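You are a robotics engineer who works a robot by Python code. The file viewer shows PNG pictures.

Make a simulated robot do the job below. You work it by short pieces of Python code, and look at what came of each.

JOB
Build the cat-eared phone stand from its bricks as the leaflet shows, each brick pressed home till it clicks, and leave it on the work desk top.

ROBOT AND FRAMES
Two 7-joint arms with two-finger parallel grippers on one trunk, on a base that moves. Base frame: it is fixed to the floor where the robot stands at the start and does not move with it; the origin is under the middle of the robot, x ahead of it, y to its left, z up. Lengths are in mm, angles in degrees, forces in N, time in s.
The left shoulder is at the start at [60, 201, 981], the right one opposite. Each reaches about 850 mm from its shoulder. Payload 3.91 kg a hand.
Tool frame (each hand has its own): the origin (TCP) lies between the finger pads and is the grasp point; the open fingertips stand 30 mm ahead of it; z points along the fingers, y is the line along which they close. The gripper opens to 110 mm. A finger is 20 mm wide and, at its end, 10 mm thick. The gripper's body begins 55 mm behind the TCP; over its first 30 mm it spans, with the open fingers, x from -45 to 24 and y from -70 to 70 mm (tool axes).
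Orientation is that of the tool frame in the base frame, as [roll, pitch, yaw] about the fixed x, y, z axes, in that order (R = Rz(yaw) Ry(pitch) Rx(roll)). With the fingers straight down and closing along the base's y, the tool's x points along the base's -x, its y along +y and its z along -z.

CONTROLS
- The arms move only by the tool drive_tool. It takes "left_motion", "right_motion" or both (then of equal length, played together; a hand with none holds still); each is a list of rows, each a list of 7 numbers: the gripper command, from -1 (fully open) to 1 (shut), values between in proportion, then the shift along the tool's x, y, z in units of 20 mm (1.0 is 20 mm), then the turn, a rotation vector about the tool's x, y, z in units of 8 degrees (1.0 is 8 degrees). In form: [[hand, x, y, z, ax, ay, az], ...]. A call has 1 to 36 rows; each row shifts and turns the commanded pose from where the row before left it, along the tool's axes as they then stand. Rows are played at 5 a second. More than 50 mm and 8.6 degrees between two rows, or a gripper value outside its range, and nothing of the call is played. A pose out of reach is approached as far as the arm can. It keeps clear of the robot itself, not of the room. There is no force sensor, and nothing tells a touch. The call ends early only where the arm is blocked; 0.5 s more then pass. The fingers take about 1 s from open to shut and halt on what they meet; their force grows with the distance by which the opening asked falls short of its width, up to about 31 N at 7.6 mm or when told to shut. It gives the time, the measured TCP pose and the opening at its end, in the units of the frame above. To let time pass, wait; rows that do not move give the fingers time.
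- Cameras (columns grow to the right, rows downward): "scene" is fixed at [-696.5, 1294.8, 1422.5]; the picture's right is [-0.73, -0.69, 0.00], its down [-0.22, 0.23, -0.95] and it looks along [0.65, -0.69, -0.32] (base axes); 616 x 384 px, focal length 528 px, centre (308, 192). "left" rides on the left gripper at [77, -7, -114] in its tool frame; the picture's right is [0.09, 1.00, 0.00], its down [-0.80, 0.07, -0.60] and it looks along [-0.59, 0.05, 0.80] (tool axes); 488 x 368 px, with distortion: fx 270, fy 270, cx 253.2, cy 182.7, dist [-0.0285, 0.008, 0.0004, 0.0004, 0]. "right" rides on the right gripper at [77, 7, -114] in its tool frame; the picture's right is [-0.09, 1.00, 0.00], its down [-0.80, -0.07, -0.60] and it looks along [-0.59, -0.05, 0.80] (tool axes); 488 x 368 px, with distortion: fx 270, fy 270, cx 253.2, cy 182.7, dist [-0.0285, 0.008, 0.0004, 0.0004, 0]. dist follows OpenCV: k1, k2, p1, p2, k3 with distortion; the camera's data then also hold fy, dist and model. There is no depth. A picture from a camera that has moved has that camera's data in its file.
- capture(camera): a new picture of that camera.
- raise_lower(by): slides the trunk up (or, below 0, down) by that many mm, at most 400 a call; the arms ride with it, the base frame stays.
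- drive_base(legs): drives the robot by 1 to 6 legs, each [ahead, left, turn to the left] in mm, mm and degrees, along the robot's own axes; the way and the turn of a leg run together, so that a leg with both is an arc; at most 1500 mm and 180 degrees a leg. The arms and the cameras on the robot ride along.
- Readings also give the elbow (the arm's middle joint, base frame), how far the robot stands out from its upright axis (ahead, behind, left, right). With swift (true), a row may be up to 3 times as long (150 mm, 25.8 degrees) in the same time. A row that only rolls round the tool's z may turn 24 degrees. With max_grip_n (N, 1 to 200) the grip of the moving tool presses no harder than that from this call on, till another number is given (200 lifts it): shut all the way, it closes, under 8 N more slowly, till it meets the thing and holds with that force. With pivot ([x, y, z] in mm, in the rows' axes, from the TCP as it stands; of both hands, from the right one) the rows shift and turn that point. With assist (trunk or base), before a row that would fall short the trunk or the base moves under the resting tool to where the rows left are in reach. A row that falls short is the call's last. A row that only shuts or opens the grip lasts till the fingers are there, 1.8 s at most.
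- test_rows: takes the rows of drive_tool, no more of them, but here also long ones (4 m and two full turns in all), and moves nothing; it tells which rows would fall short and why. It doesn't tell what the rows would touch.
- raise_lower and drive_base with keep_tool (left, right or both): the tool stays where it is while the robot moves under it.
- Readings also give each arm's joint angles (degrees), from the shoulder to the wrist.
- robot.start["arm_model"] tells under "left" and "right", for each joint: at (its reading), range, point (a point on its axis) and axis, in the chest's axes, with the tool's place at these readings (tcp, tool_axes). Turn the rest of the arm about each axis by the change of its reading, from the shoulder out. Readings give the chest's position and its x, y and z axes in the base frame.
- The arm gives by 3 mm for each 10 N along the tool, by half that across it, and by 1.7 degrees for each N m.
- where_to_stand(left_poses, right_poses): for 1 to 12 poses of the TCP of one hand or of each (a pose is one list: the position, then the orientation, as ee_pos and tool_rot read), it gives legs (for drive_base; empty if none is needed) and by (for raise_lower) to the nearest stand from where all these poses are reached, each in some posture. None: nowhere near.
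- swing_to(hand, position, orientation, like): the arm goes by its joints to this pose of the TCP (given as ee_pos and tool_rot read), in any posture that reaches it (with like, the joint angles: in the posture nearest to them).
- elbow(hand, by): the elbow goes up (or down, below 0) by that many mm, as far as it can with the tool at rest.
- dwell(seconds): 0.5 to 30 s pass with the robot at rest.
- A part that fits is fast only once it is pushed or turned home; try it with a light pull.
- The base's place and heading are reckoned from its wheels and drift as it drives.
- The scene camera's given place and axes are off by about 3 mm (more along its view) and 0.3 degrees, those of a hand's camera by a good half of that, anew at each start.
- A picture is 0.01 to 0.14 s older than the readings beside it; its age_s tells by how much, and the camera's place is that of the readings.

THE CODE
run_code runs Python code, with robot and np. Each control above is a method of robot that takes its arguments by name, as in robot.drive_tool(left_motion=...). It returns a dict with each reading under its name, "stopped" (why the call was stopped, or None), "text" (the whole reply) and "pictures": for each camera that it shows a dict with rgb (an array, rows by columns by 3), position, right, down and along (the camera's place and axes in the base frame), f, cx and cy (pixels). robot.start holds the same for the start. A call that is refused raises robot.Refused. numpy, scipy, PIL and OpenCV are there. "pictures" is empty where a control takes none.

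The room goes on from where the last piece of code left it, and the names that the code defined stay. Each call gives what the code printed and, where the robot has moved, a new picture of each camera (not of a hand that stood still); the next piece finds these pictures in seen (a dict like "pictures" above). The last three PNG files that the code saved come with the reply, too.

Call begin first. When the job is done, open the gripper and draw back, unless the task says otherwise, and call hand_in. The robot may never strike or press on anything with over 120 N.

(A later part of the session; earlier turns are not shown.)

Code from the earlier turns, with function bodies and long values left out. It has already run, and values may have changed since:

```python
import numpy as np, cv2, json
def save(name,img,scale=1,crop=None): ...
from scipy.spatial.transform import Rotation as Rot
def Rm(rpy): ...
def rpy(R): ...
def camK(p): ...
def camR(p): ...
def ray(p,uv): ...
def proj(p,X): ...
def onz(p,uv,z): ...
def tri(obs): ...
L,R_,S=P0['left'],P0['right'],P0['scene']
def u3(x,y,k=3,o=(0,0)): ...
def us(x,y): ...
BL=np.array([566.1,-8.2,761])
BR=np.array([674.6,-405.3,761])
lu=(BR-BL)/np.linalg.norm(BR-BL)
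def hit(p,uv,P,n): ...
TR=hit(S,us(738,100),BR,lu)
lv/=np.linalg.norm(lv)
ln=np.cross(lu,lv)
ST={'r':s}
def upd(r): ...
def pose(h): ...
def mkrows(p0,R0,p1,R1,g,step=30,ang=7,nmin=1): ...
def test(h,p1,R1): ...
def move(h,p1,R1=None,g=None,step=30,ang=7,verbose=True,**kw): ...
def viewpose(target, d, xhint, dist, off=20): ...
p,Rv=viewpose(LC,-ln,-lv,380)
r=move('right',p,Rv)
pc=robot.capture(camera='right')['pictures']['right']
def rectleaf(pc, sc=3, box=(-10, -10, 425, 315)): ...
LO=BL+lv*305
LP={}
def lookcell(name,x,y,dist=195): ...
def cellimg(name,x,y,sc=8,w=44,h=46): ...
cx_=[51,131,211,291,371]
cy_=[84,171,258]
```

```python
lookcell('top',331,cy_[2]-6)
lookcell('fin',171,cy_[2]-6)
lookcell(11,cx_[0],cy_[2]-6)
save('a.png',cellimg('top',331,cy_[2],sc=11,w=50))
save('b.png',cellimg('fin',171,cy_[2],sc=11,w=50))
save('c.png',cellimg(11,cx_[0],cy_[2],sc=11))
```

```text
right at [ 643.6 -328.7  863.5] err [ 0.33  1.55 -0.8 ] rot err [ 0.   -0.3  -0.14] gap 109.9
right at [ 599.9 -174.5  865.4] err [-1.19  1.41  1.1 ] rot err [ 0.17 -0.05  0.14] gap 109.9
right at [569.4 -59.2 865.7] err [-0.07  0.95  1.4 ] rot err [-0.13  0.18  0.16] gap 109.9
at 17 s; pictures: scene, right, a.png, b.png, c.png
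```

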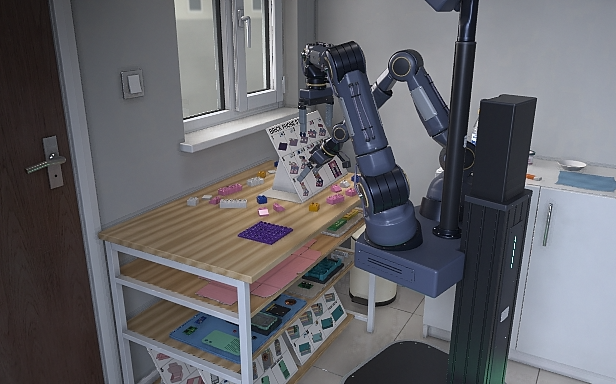

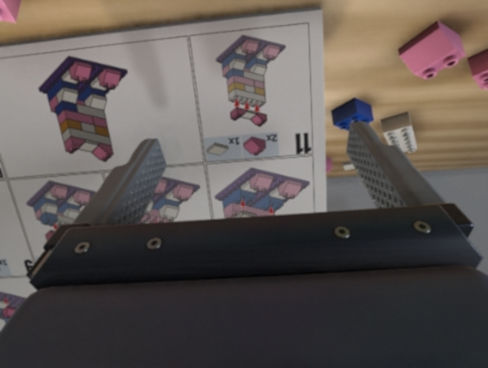

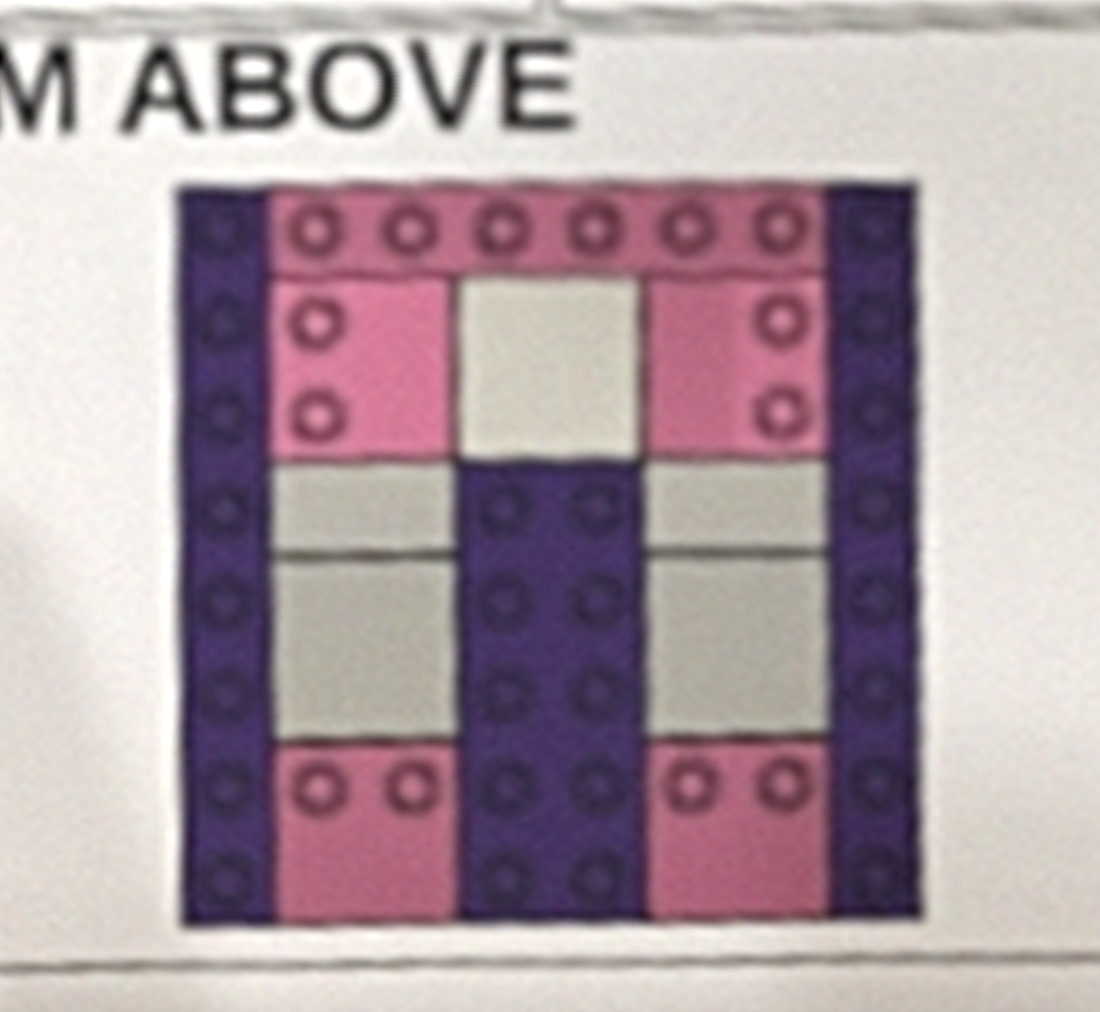

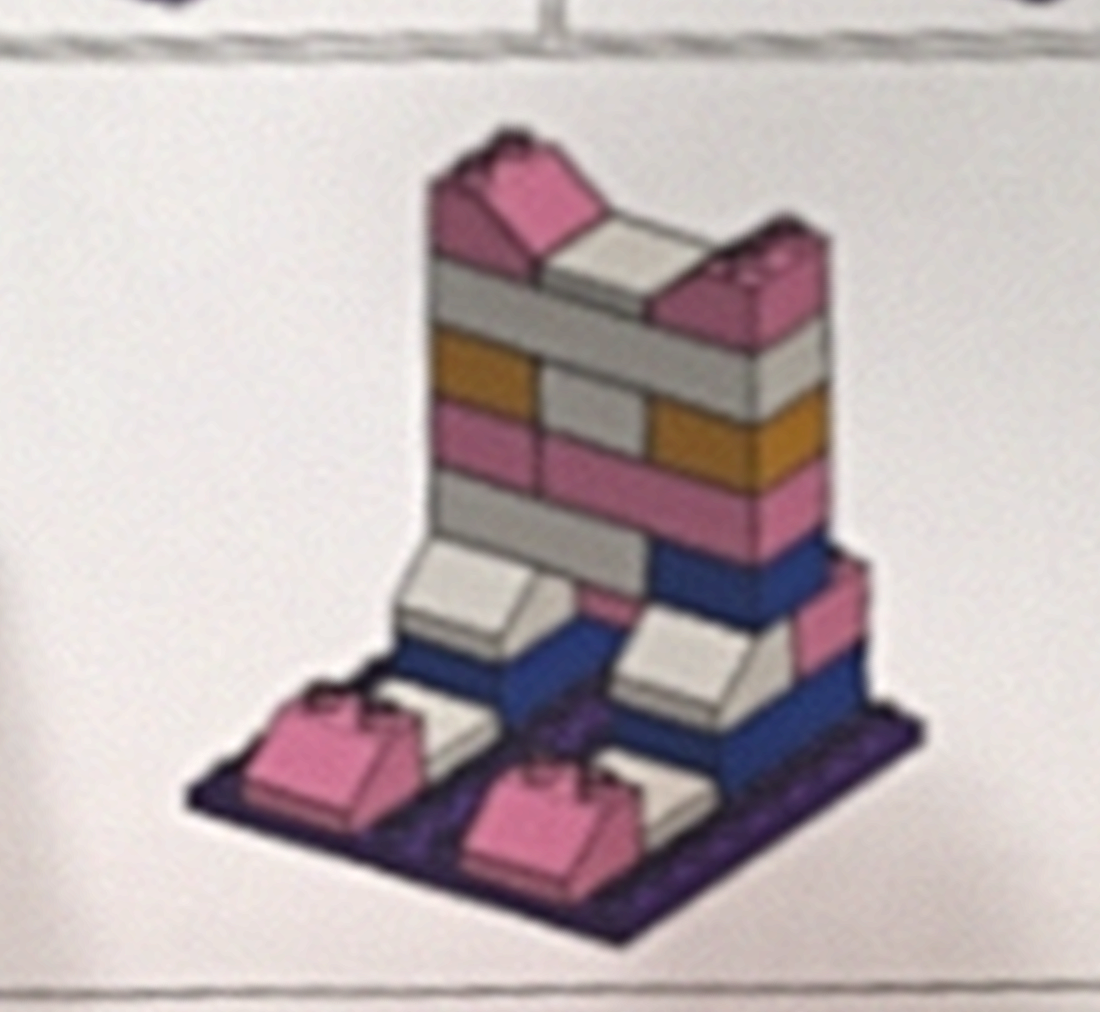

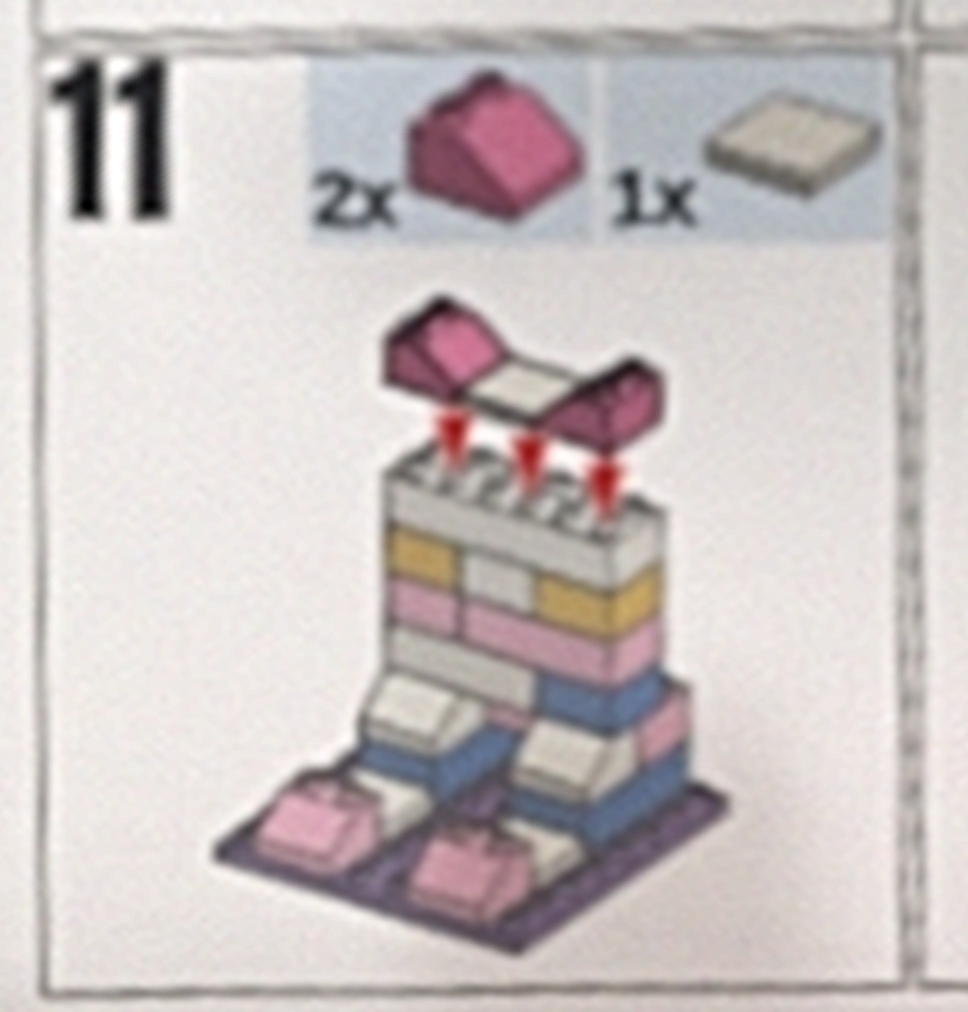

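```python
DOWN=Rm([180,0,180])
def Rz(a): return Rot.from_euler('z',a,degrees=True).as_matrix()
def Ry(a): return Rot.from_euler('y',a,degrees=True).as_matrix()
def Rx(a): return Rot.from_euler('x',a,degrees=True).as_matrix()
p,R=pose('right')
move('right',p+ln*80+[0,-60,30])
move('right',[470,-260,950],Rz(15)@DOWN)
for n,uv in dict(w22=(114,558),tile=(185,535),pslope=(226,553),p26=(300,497),w26=(317,568),w24=(427,458),o22=(458,422),tile2=(508,408),blue=(530,370),b22=(460,548),ps2=(467,610),ps3=(543,588)).items():
    print(n,onz(S,us(*uv),766 if 'tile' not in n else 761))
# wall plane from desk back edge
a=onz(S,np.array([98,235.]),757);b=onz(S,us(510,350),757)
wd=(b-a)/np.linalg.norm(b-a);wn=np.array([wd[1],-wd[0],0]);print(wd,wn)
for off in (0,20,40):
  print('sill at wall',off,hit(S,us(52,265),a-wn*off,wn),hit(S,us(52,300),a-wn*off,wn))
print(onz(S,us(112,282),1035),onz(S,us(640,120),1035))
```

```text
right at [ 503.7 -138.4  934.3] err [ 1.   -0.97 -1.63] rot err [0.08 0.02 0.16] gap 109.9
right at [ 467.9 -260.7  951.8] err [-2.1 -0.7  1.8] rot err [ 0.24  0.27 -0.  ] gap 109.9
w22 [864.67 265.06 766.  ]
tile [880.63 190.22 761.  ]
pslope [813.83 201.86 766.  ]
p26 [877.13  82.38 766.  ]
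w26 [739.73 176.09 766.  ]
w24 [881.23 -52.81 766.  ]
o22 [ 939.01 -138.29  766.  ]
tile2 [ 951.32 -207.76  761.  ]
blue [1014.07 -293.28  766.  ]
b22 [696.78  75.7  766.  ]
ps2 [597.02 158.26 766.  ]
ps3 [590.45  91.74 766.  ]
[ 0.26 -0.97  0.  ] [-0.97 -0.26  0.  ]
sill at wall 0 [943.07 247.54 970.21] [942.31 250.41 944.49]
sill at wall 20 [968.03 231.6  963.32] [967.25 234.51 937.21]
sill at wall 40 [992.99 215.66 956.44] [992.2  218.61 929.93]
[ 643.54  397.54 1035.  ] [ 791.41 -213.18 1035.  ]
at 20 s; pictures: scene, right
```

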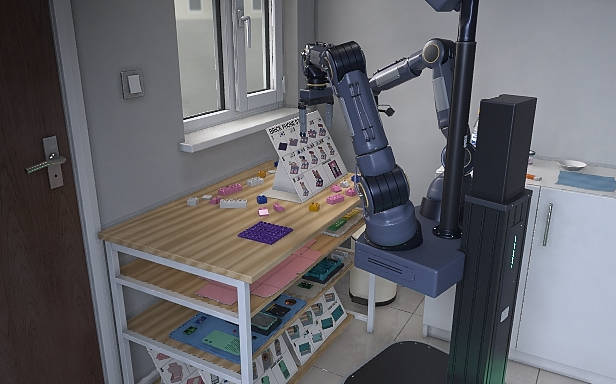

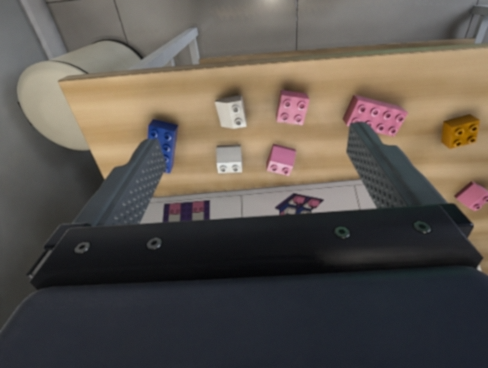

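```python
sc=robot.capture(camera='scene')['pictures']['scene']
save('a.png',sc['rgb'],4,(280,180,580,384))
for X in [(865,265),(881,190),(877,82),(881,-53),(939,-138),(951,-208),(1014,-293)]:
    for tilt in (0,30):
        R=Rz(15)@Ry(-tilt)@DOWN
        ps=[list(map(float,[X[0],X[1],790]+list(rpy(R))))]
        try:
            w=robot.where_to_stand(left_poses=ps); print(X,tilt,'L',w['text'])
            w=robot.where_to_stand(right_poses=ps); print(X,tilt,'R',w['text'])
        except Exception as e: print(e)
```

```text
(865, 265) 0 L legs: [[150.0, 150.0, 0.0], [0.0, 0.0, -60.0]]
by: 100.0
(865, 265) 0 R legs: [[150.0, 150.0, 0.0], [0.0, 0.0, 60.0]]
by: 100.0
(865, 265) 30 L legs: [[150.0, 75.0, 0.0], [0.0, 0.0, -15.0]]
by: 100.0
(865, 265) 30 R legs: [[150.0, 150.0, 0.0], [0.0, 0.0, 30.0]]
by: 100.0
(881, 190) 0 L legs: [[225.0, -150.0, 0.0], [0.0, 0.0, -30.0]]
by: 100.0
(881, 190) 0 R legs: [[150.0, 150.0, 0.0], [0.0, 0.0, 60.0]]
by: 100.0
(881, 190) 30 L legs: [[225.0, -150.0, 0.0]]
by: 100.0
(881, 190) 30 R legs: [[150.0, 150.0, 0.0], [0.0, 0.0, 30.0]]
by: 100.0
(877, 82) 0 L legs: [[225.0, -150.0, 0.0], [0.0, 0.0, -30.0]]
by: 100.0
(877, 82) 0 R legs: [[150.0, 75.0, 0.0], [0.0, 0.0, 60.0]]
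by: 100.0
(877, 82) 30 L legs: [[225.0, -150.0, 0.0]]
by: 100.0
(877, 82) 30 R legs: [[150.0, 75.0, 0.0], [0.0, 0.0, 30.0]]
by: 100.0
(881, -53) 0 L legs: [[225.0, -150.0, 0.0], [0.0, 0.0, -30.0]]
by: 100.0
(881, -53) 0 R legs: [[150.0, 0.0, 0.0], [0.0, 0.0, 60.0]]
by: 100.0
(881, -53) 30 L legs: [[225.0, -225.0, 0.0]]
by: 100.0
(881, -53) 30 R legs: [[150.0, 75.0, 0.0], [0.0, 0.0, 15.0]]
by: 0.0
(939, -138) 0 L legs: [[225.0, -150.0, 0.0], [0.0, 0.0, -60.0]]
by: 100.0
(939, -138) 0 R legs: [[225.0, -150.0, 0.0], [0.0, 0.0, 60.0]]
by: 100.0
(939, -138) 30 L legs: [[225.0, -150.0, 0.0], [0.0, 0.0, -30.0]]
by: 100.0
(939, -138) 30 R legs: [[225.0, -150.0, 0.0], [0.0, 0.0, 30.0]]
by: 100.0
(951, -208) 0 L legs: [[225.0, -225.0, 0.0], [0.0, 0.0, -60.0]]
by: 100.0
(951, -208) 0 R legs: [[225.0, -150.0, 0.0], [0.0, 0.0, 60.0]]
by: 100.0
(951, -208) 30 L legs: [[225.0, -225.0, 0.0], [0.0, 0.0, -30.0]]
by: 100.0
(951, -208) 30 R legs: [[225.0, -150.0, 0.0], [0.0, 0.0, 30.0]]
by: 100.0
(1014, -293) 0 L legs: [[225.0, -225.0, 0.0], [0.0, 0.0, -60.0]]
by: 100.0
(1014, -293) 0 R legs: [[225.0, -225.0, 0.0], [0.0, 0.0, 60.0]]
by: 100.0
(1014, -293) 30 L legs: [[225.0, -225.0, 0.0], [0.0, 0.0, -60.0]]
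by: 100.0
(1014, -293) 30 R legs: [[225.0, -150.0, 0.0], [0.0, 0.0, 60.0]]
by: 100.0
at 20 s; pictures: scene, a.png
```

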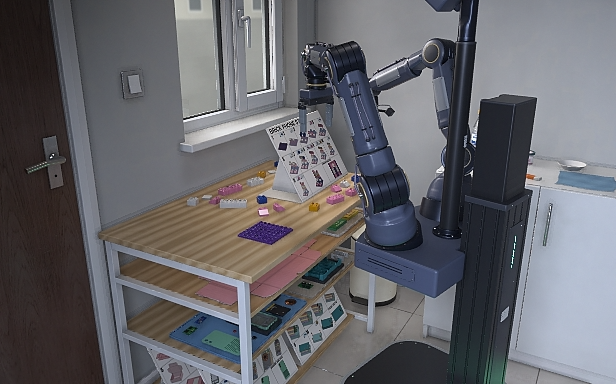

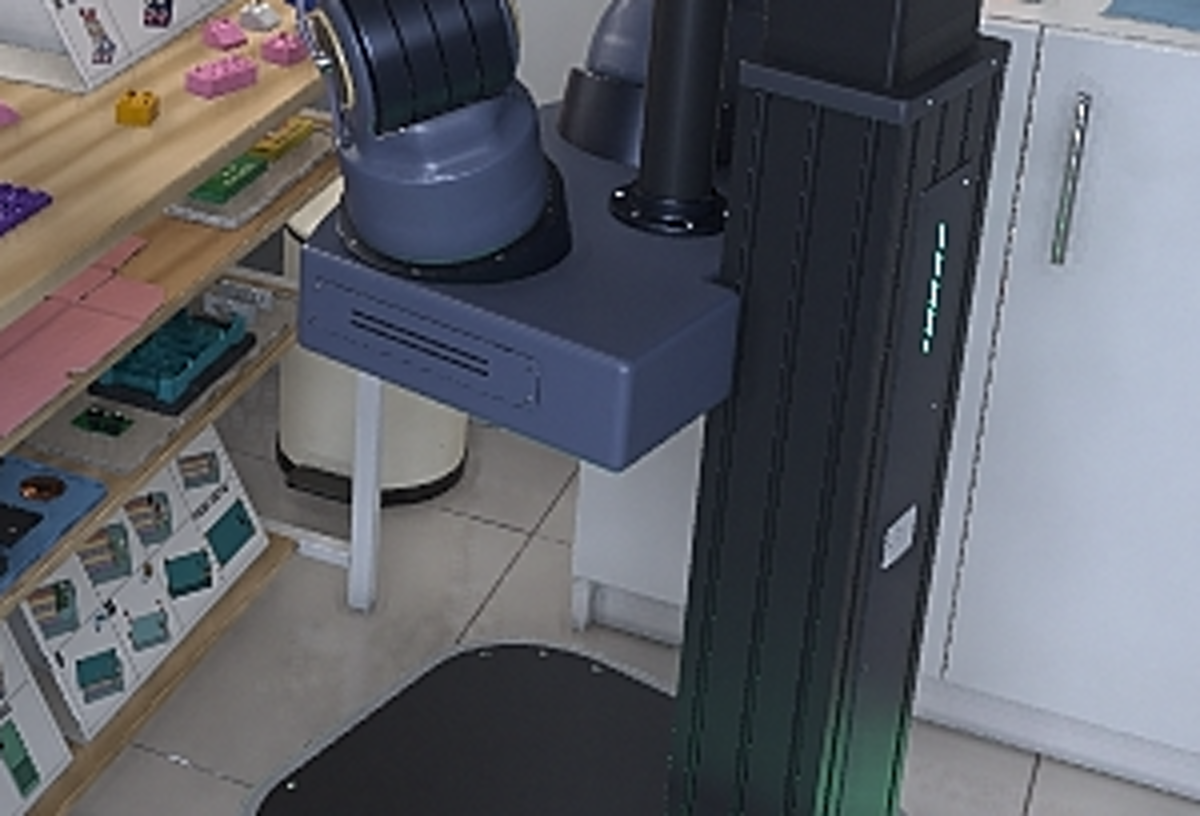

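```python
DO=np.array([252.4,513.1,0]);DA=np.array([0.966,0.258,0]);DB=np.array([-0.258,0.966,0])  # desk frame: a into desk, b to the left
def d2b(a,b,z): return DO+DA*a+DB*b+np.array([0,0,z])
def b2d(X): X=np.asarray(X,float);return np.stack([(X-DO)@DA,(X-DO)@DB,X[...,2]],-1)
def cap(h): return robot.capture(camera=h)['pictures'][h]
SV={}
R=Rz(15)@Ry(-15)@DOWN
print(test('left',[620,200,1000],R))
move('left',[620,200,1000],R); SV['l1']=cap('left')
save('a.png',SV['l1']['rgb'][:230][::-1,::-1].copy(),3)
R=Rz(-20)@Ry(-15)@DOWN
print(test('left',[720,120,1130],R))
```

```text
every row is in reach
left at [621.2 199.7 999.5] err [ 1.2 -0.3 -0.5] rot err [-0.24  0.14  0.05] gap 110.3
left hand would fall short: row 4, 5 (row 4: joint 4 at its end (1 is at the shoulder); short by 22.0 mm and 4.0 degrees; the last pose is in reach with the trunk moved by 150.0 mm; with assist the robot looks for a place from which the rows are in reach)
at 23 s; pictures: scene, left, a.png
```

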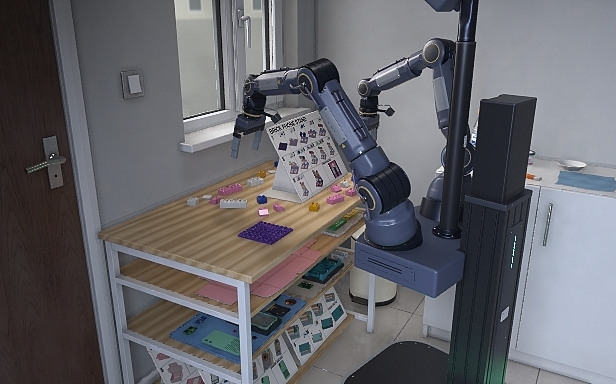

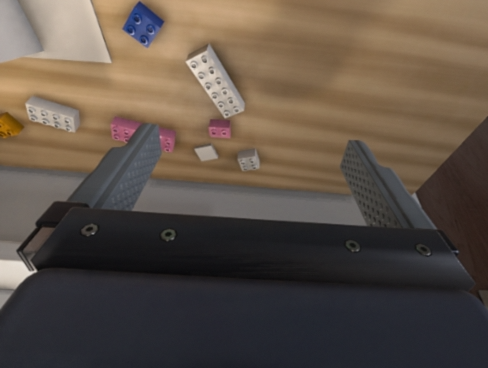

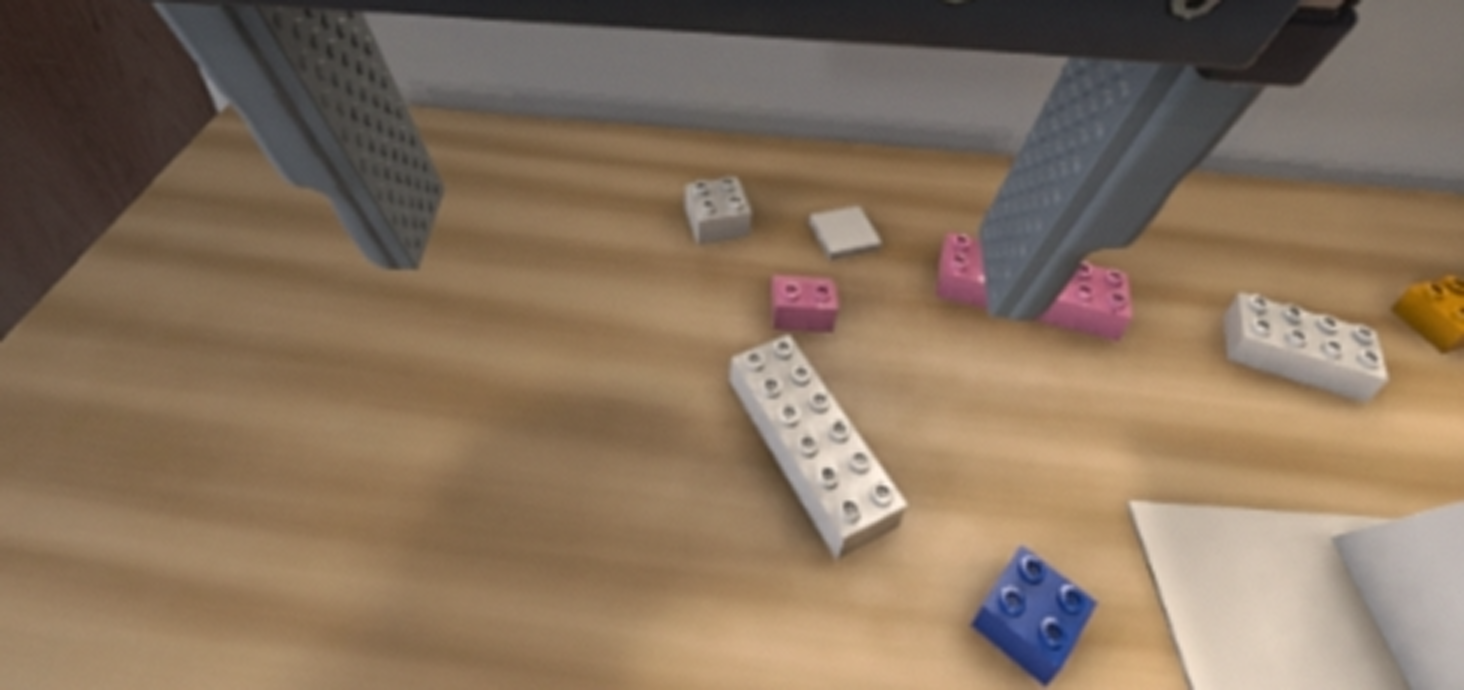

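```python
R=Rz(-35)@Ry(-28)@DOWN
t=test('left',[735,170,1060],R);print(t)
if 'every row' in t:
    move('left',[735,170,1060],R); SV['l2']=cap('left')
    save('a.png',SV['l2']['rgb'][:230][::-1,::-1].copy(),3)
```

```text
every row is in reach
left at [ 733.7  170.4 1060.2] err [-1.3  0.4  0.2] rot err [ 0.07 -0.05 -0.15] gap 110.3
at 25 s; pictures: scene, left, a.png
```

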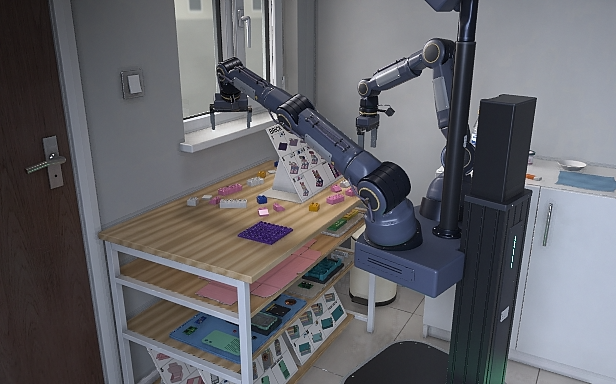

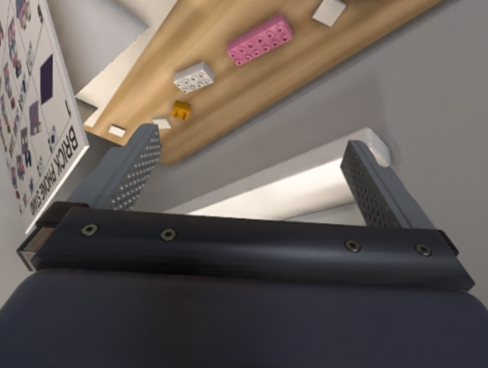

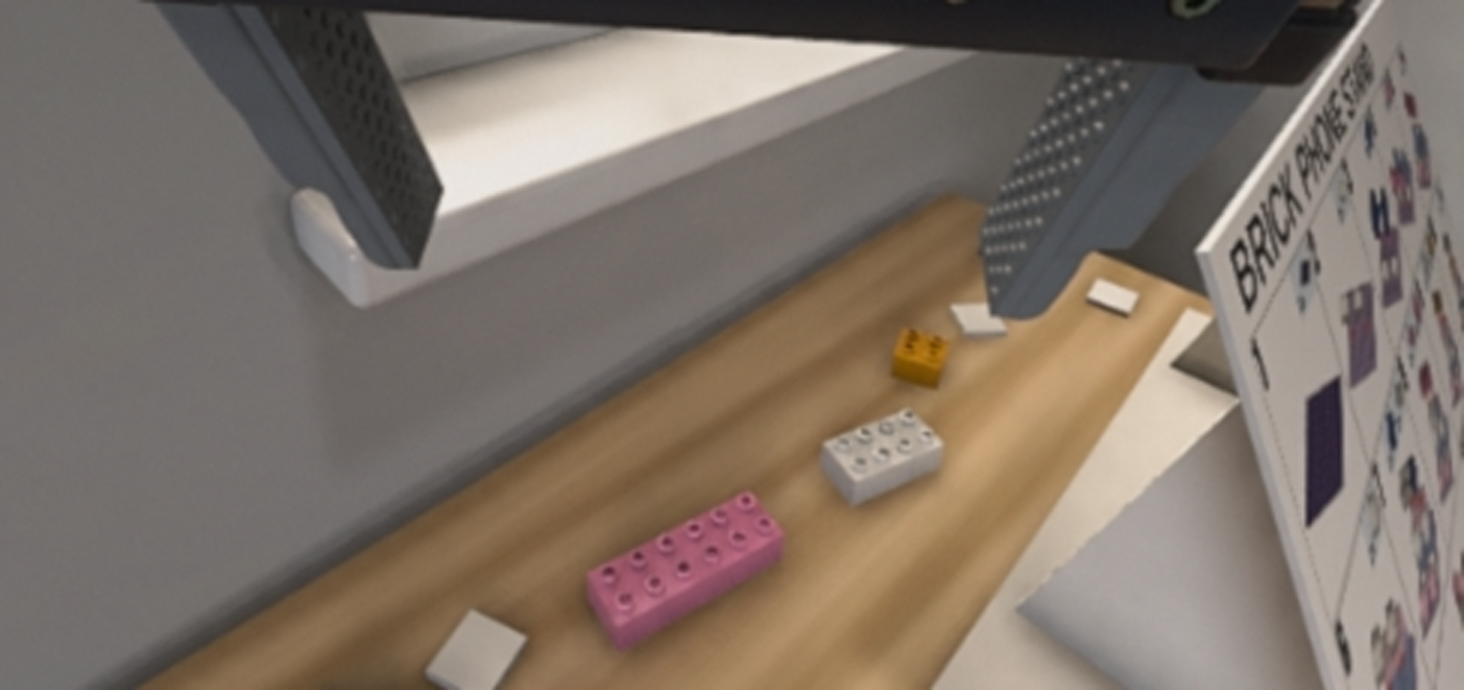

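```python
def uf(x,y,k=3,H=230): return np.array([487-((x+.5)/k-.5),H-1-((y+.5)/k-.5)])
l2=SV['l2'];l1=SV['l1']
X,e=tri([(l2,uf(362,305)),(S,us(110,312))]);print('sill front bottom corner',X,b2d(X),e)
X,e=tri([(l2,uf(296,200)),(S,us(52,266))]);print('sill wall top corner',X,b2d(X),e)
X,e=tri([(l2,uf(1203,250)),(S,us(479,196))]);print('leaf TL',X,b2d(X),e)
for n,uv in dict(tile3=(1113,296),tile2=(980,318),o22=(922,345),w24=(882,443),p26=(686,550),tile1=(477,650)).items():
    X=onz(l2,uf(*uv),762 if 'tile' in n else 775);print(n,X,b2d(X))
print('desk corner',b2d(onz(l2,uf(955,195),756)),'stand foot',b2d(onz(l2,uf(1187,309),757)),b2d(onz(l1,uf(1131,502),757)))
print('BL,BR',b2d(BL),b2d(BR),b2d(TR))
move('left',[560,200,1060],Rz(0)@DOWN)
R=Ry(40)@DOWN
t=test('left',[380,200,1000],R);print(t)
if 'every row' in t:
    move('left',[380,200,1000],R); SV['l3']=cap('left')
    save('a.png',SV['l3']['rgb'][:230][::-1,::-1].copy(),3)
```

```text
sill front bottom corner [917.34 213.59 929.33] [ 565.06 -460.89  929.33] [array([3.1, 3.1]), array([1. , 0.9])]
sill wall top corner [968.56 227.27 956.13] [ 618.07 -460.88  956.13] [array([3. , 4.4]), array([1.1, 1.5])]
leaf TL [ 705.4    40.86 1023.32] [ 315.76 -573.05 1023.32] [array([-1.4,  1.2]), array([-0.2,  0.3])]
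tile3 [ 895.47 -311.03  762.  ] [ 408.58 -962.02  762.  ]
tile2 [ 926.51 -196.4   762.  ] [ 468.13 -859.3   762.  ]
o22 [ 914.29 -123.04  775.  ] [ 475.27 -785.28  775.  ]
w24 [862.02 -40.21 775.  ] [ 446.13 -691.78  775.  ]
p26 [856.48  92.21 775.  ] [ 474.95 -562.43  775.  ]
tile1 [865.83 194.14 762.  ] [ 510.28 -466.38  762.  ]
desk corner [  577.93 -1026.42   756.  ] stand foot [ 363.07 -996.12  757.  ] [ 357.85 -581.84  757.  ]
BL,BR [ 168.54 -584.51  761.  ] [ 170.9 -996.1  761. ] [ 324.74 -995.22 1028.11]
left at [ 559.1  199.6 1061. ] err [-0.9 -0.4  1. ] rot err [-0.1  0.1  0.2] gap 110.3
every row is in reach
left at [380.4 200.6 999.9] err [ 0.4  0.6 -0.1] rot err [0.15 0.   0.17] gap 110.3
at 29 s; pictures: scene, left, a.png
```

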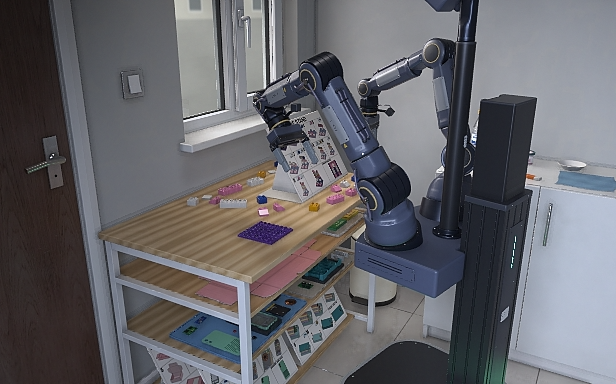

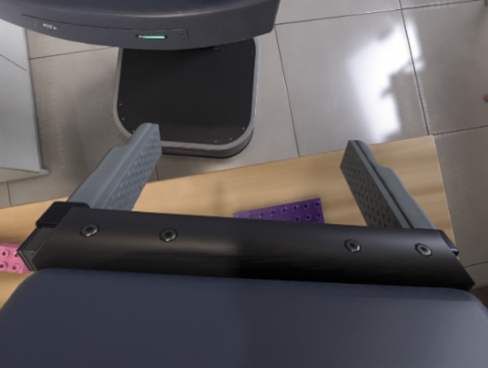

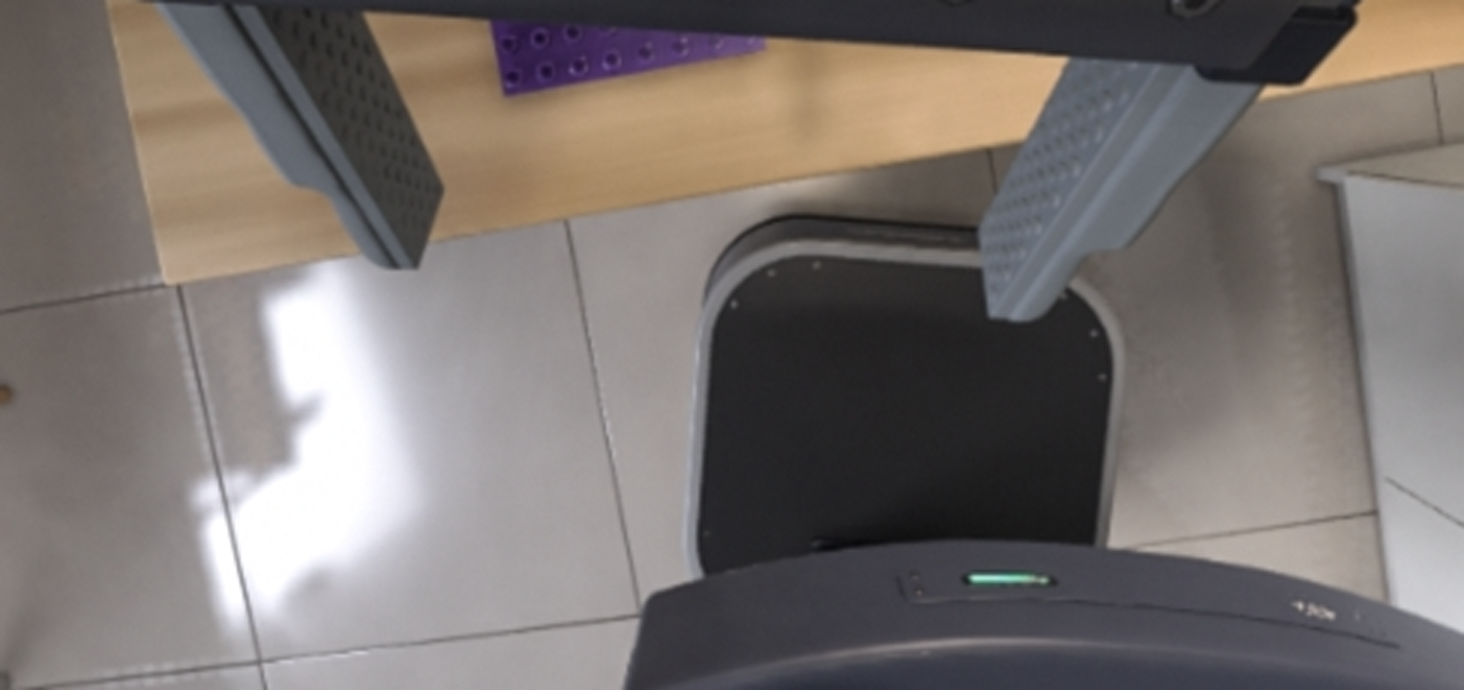

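```python
l3=SV['l3']
def us2(x,y): return u3(x,y,4,(280,180))
for n,a,b in [('screw',(817,265),(290,787)),('screw',(1093,333),(543,653)),('screw',(1102,377),(597,668))]:
    print(n,tri([(l3,uf(*a)),(S,us2(*b))]))
for z in (150,200,250):
    print(z,[onz(l3,uf(*uv),z) for uv in [(880,238),(700,400),(1122,400)]])
print('floor front',onz(l3,uf(880,220),20))
print('desk corner',b2d(onz(l3,uf(164,284),756)),b2d(onz(l3,uf(1000,148),756)),b2d(onz(l3,uf(1460,65),756)))
print('cabinet',tri([(l3,uf(1320,172)),(S,us2(580,628))]),onz(l3,uf(1320,172),0),onz(l3,uf(1385,640),0))
print('leg',onz(S,us2(362,608),0),b2d(onz(S,us2(362,608),0)))
print('trunk front',onz(l3,uf(960,540),740),onz(l3,uf(648,598),740))
```

```text
screw (array([214.12, 111.23, 259.57]), [array([1. , 1.1]), array([ 1.4, -0.3])])
screw (array([ 162.5 , -191.41,  263.86]), [array([0.5, 0.4]), array([ 0.4, -0.2])])
screw (array([ 114.66, -206.57,  262.97]), [array([0.4, 0.4]), array([ 0.4, -0.2])])
150 [array([227.32,  23.35, 150.  ]), array([  5.09, 228.44, 150.  ]), array([  50.66, -286.95,  150.  ])]
200 [array([235.75,  31.97, 200.  ]), array([ 24.76, 226.69, 200.  ]), array([  68.03, -262.64,  200.  ])]
250 [array([244.18,  40.59, 250.  ]), array([ 44.43, 224.93, 250.  ]), array([  85.39, -238.33,  250.  ])]
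floor front [230.38   3.05  20.  ]
desk corner [ 15.43 -36.81 756.  ] [   6.66 -454.12  756.  ] [   5.24 -664.47  756.  ]
cabinet (array([ 341.66, -579.64,   16.51]), [array([0.6, 0.4]), array([ 0.5, -0.3])]) [ 339.5  -593.51    0.  ] [-319.68 -765.66    0.  ]
leg [ 562.04 -457.11    0.  ] [   48.8  -1017.11     0.  ]
trunk front [176.53  71.85 740.  ] [129.3  227.27 740.  ]
at 29 s; pictures: none, as the robot has not moved
```

```python
PC=np.array([461.5,265.7,760.])
R=Rz(14)@DOWN
move('left',[430,250,950],R)
move('left',[455,265,830],R); SV['p1']=cap('left')
save('a.png',SV['p1']['rgb'][:230][::-1,::-1].copy(),3)
print(ST['r']['text'])
```

```text
left at [430.6 249.2 948.8] err [ 0.6 -0.8 -1.2] rot err [-0.17  0.27 -0.2 ] gap 110.3
left at [454.8 266.1 830.1] err [-0.2  1.1  0.1] rot err [ 0.05 -0.19 -0.1 ] gap 110.3
time: 32.5
left_ee_pos: [454.8, 266.1, 830.1]
left_tool_rot: [180.0, 0.2, -166.1]
left_finger_gap: 110.3
left_joint angles: [-3.2, 30.9, -11.9, 103.6, -19.8, 45.1, 20.8]
left_elbow: [234.6, 291.4, 1258.1]
right_ee_pos: [469.5, -259.7, 951.5]
right_tool_rot: [179.9, -0.1, -165.1]
right_finger_gap: 109.9
right_joint angles: [-25.8, 24.2, -33.7, 93.0, -7.4, 64.7, -17.1]
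right_elbow: [184.0, -252.1, 1288.9]
left joints allow a turn about the tool's z of: [220.0, -220.0]
trunk travel left (down, up): [-425.0, 165.0]
robot x, y, heading: [0.2, 0.7, -0.1]
stands out: [516.0, 287.0, 352.0, 331.0]
chest position: [2.8, 0.2, 980.1]
chest axes: [[1.0, 0.0, -0.0019], [0.0, 1.0, -0.0001], [0.0019, 0.0001, 1.0]]
at 32 s; pictures: scene, left, a.png
```

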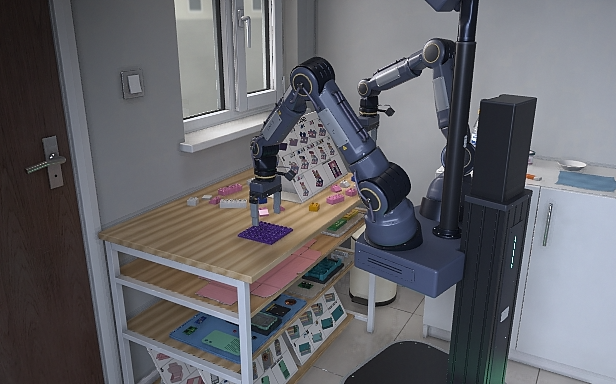

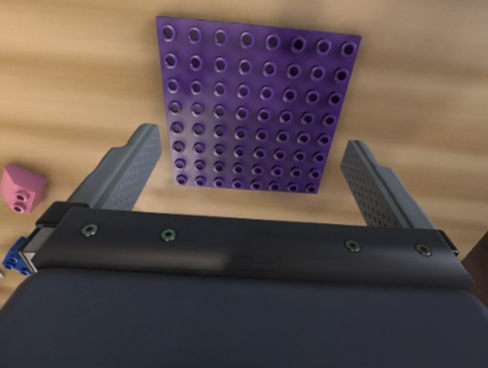

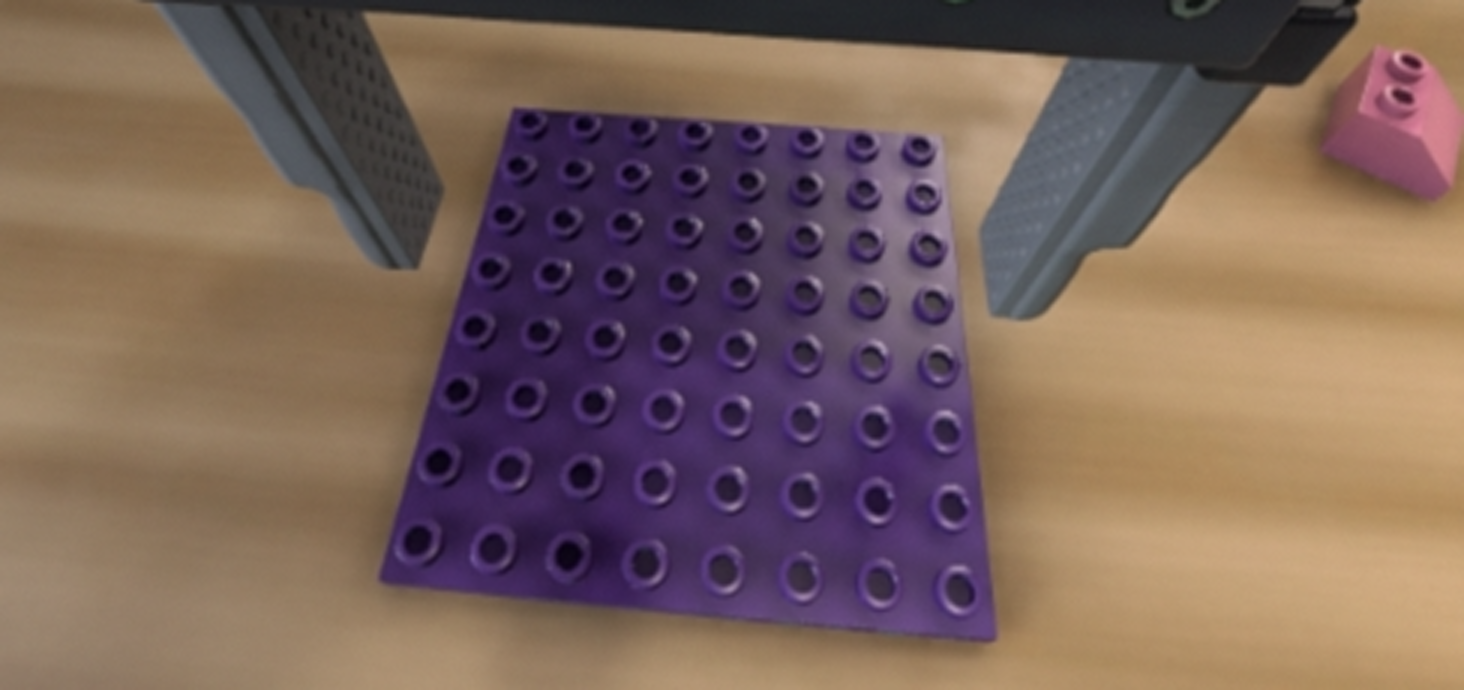

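```python
def snap(h):
    r=robot.capture(camera=h); p=r['pictures'][h]
    if h+'_ee_pos' in r: upd(r)
    p['tp'],p['tR']=pose(h); p['h']=h; p['gap']=ST['r'][h+'_finger_gap']; p['j']=ST['r'][h+'_joint angles']
    return p
r=robot.capture(camera='left');print(r.keys())
CAL={'left':[],'right':[]}
def lookat(h,X,R,dist,off=21):
    a=np.radians(off);d=R@np.array([-np.sin(a),0,np.cos(a)])
    return np.array(X)-d*dist-R@np.array([77,-7 if h=='left' else 7,-114.])
views=[(14,0,0,200),(14,15,0,215),(14,-20,0,215),(14,0,15,225),(14,0,-15,225),(55,0,0,205),(100,0,0,205),(100,12,0,260),(55,-15,10,240),(-30,0,0,205),(-75,0,0,205),(-75,15,0,230),(-30,-12,-10,280),(14,0,0,300),(14,0,0,200)]
for yaw,pt,rl,dist in views:
    R=Rz(yaw)@Ry(pt)@Rx(rl)@DOWN
    p=lookat('left',PC,R,dist)
    tips=[(p+R@np.array([sx*10,sy*65,30]))[2] for sx in(-1,1) for sy in(-1,1)]
    if min(tips)<785: print('skip',yaw,pt,rl,min(tips));continue
    t=test('left',p,R)
    if 'every' not in t: print('skip',t);continue
    move('left',p,R); CAL['left'].append(snap('left'))
ims=[c['rgb'][:230] for c in CAL['left']]
while len(ims)%3: ims.append(ims[0]*0)
save('a.png',np.vstack([np.hstack(ims[i:i+3]) for i in range(0,len(ims),3)]))
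for c in CAL['left']: print(c['tR'].T@(c['position']-c['tp']), rpy(c['tR'].T@camR(c)),c['age_s'])
```

```text
dict_keys(['stopped', 'text', 'taken', 'pictures'])
left at [464.8 273.8 833.6] err [-0.17  0.02  0.88] rot err [-0.  -0.   0.2] gap 110.3
left at [480.5 278.1 844.6] err [-1.04  0.19  0.82] rot err [-0.26 -0.17 -0.12] gap 110.3
left at [430.8 264.6 842.7] err [-0.18 -0.71  1.23] rot err [ 0.3  -0.03 -0.2 ] gap 110.3
left at [463.5 247.9 853.3] err [ 1.15  0.64 -1.29] rot err [-0.15  0.17  0.2 ] gap 110.3
left at [450.4 294.8 849.7] err [ 0.08 -0.7  -1.27] rot err [-0. -0.  0.] gap 110.3
left at [457.4 273.6 838.1] err [-0.39  0.99  0.72] rot err [ 0.19 -0.25 -0.2 ] gap 110.3
left at [454.3 268.  837.1] err [ 0.31  0.03 -0.28] rot err [-0.15  0.28  0.3 ] gap 110.3
left at [454.1 274.5 889.5] err [ 1.39 -0.76  0.22] rot err [ 0.03 -0.19 -0.26] gap 110.3
left at [448.6 228.5 865. ] err [-1.65  0.17  1.46] rot err [ 0.16 -0.11  0.1 ] gap 110.3
left at [469.2 270.  836.8] err [ 1.14  0.01 -0.58] rot err [-0.36 -0.02 -0.3 ] gap 110.3
left at [468.4 264.4 837.2] err [-0.78  0.3  -0.18] rot err [0.26 0.59 0.3 ] gap 110.3
left at [473.4 247.4 859.7] err [-0.25  0.01  1.  ] rot err [-0.07 -0.52 -0.03] gap 110.3
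left at [432.8 320.8 895.2] err [ 0.75  0.58 -0.75] rot err [0.05 0.09 0.  ] gap 110.3
left at [429.1 263.2 926.7] err [-1.1  -1.91  0.63] rot err [ 0.32 -0.02  0.1 ] gap 110.3
left at [466.3 274.8 831.2] err [ 1.33  1.02 -1.52] rot err [-0.24  0.15  0.  ] gap 110.3
[  77.41   -5.89 -115.7 ] [-36.46   0.13  84.89] 0.048
[  76.59   -6.51 -115.56] [-36.45  -0.11  84.93] 0.05
[  76.29   -7.13 -114.53] [-36.45   0.05  84.91] 0.021
[  77.2    -6.86 -114.86] [-36.4    0.07  84.95] 0.024
[  76.92   -6.87 -116.08] [-36.35   0.05  84.9 ] 0.027
[  77.55   -6.87 -115.  ] [-36.51  -0.03  84.87] 0.032
[  78.6    -8.02 -114.41] [-36.67  -0.03  84.95] 0.053
[  76.69   -6.62 -116.07] [-36.37   0.01  85.  ] 0.039
[  75.48   -8.37 -113.63] [-36.46   0.08  85.02] 0.028
[  77.52   -5.01 -113.85] [-36.37   0.12  84.91] 0.035
[  78.17   -5.24 -115.02] [-36.46   0.01  84.97] 0.04
[  76.58   -7.73 -112.85] [-36.45   0.13  84.95] 0.042
[  77.09   -6.57 -113.82] [-36.43  -0.08  84.9 ] 0.031
[  77.37   -5.69 -114.57] [-36.55  -0.03  84.93] 0.035
[  79.24   -7.85 -114.8 ] [-36.38  -0.02  84.95] 0.039
at 56 s; pictures: scene, left, a.png
```

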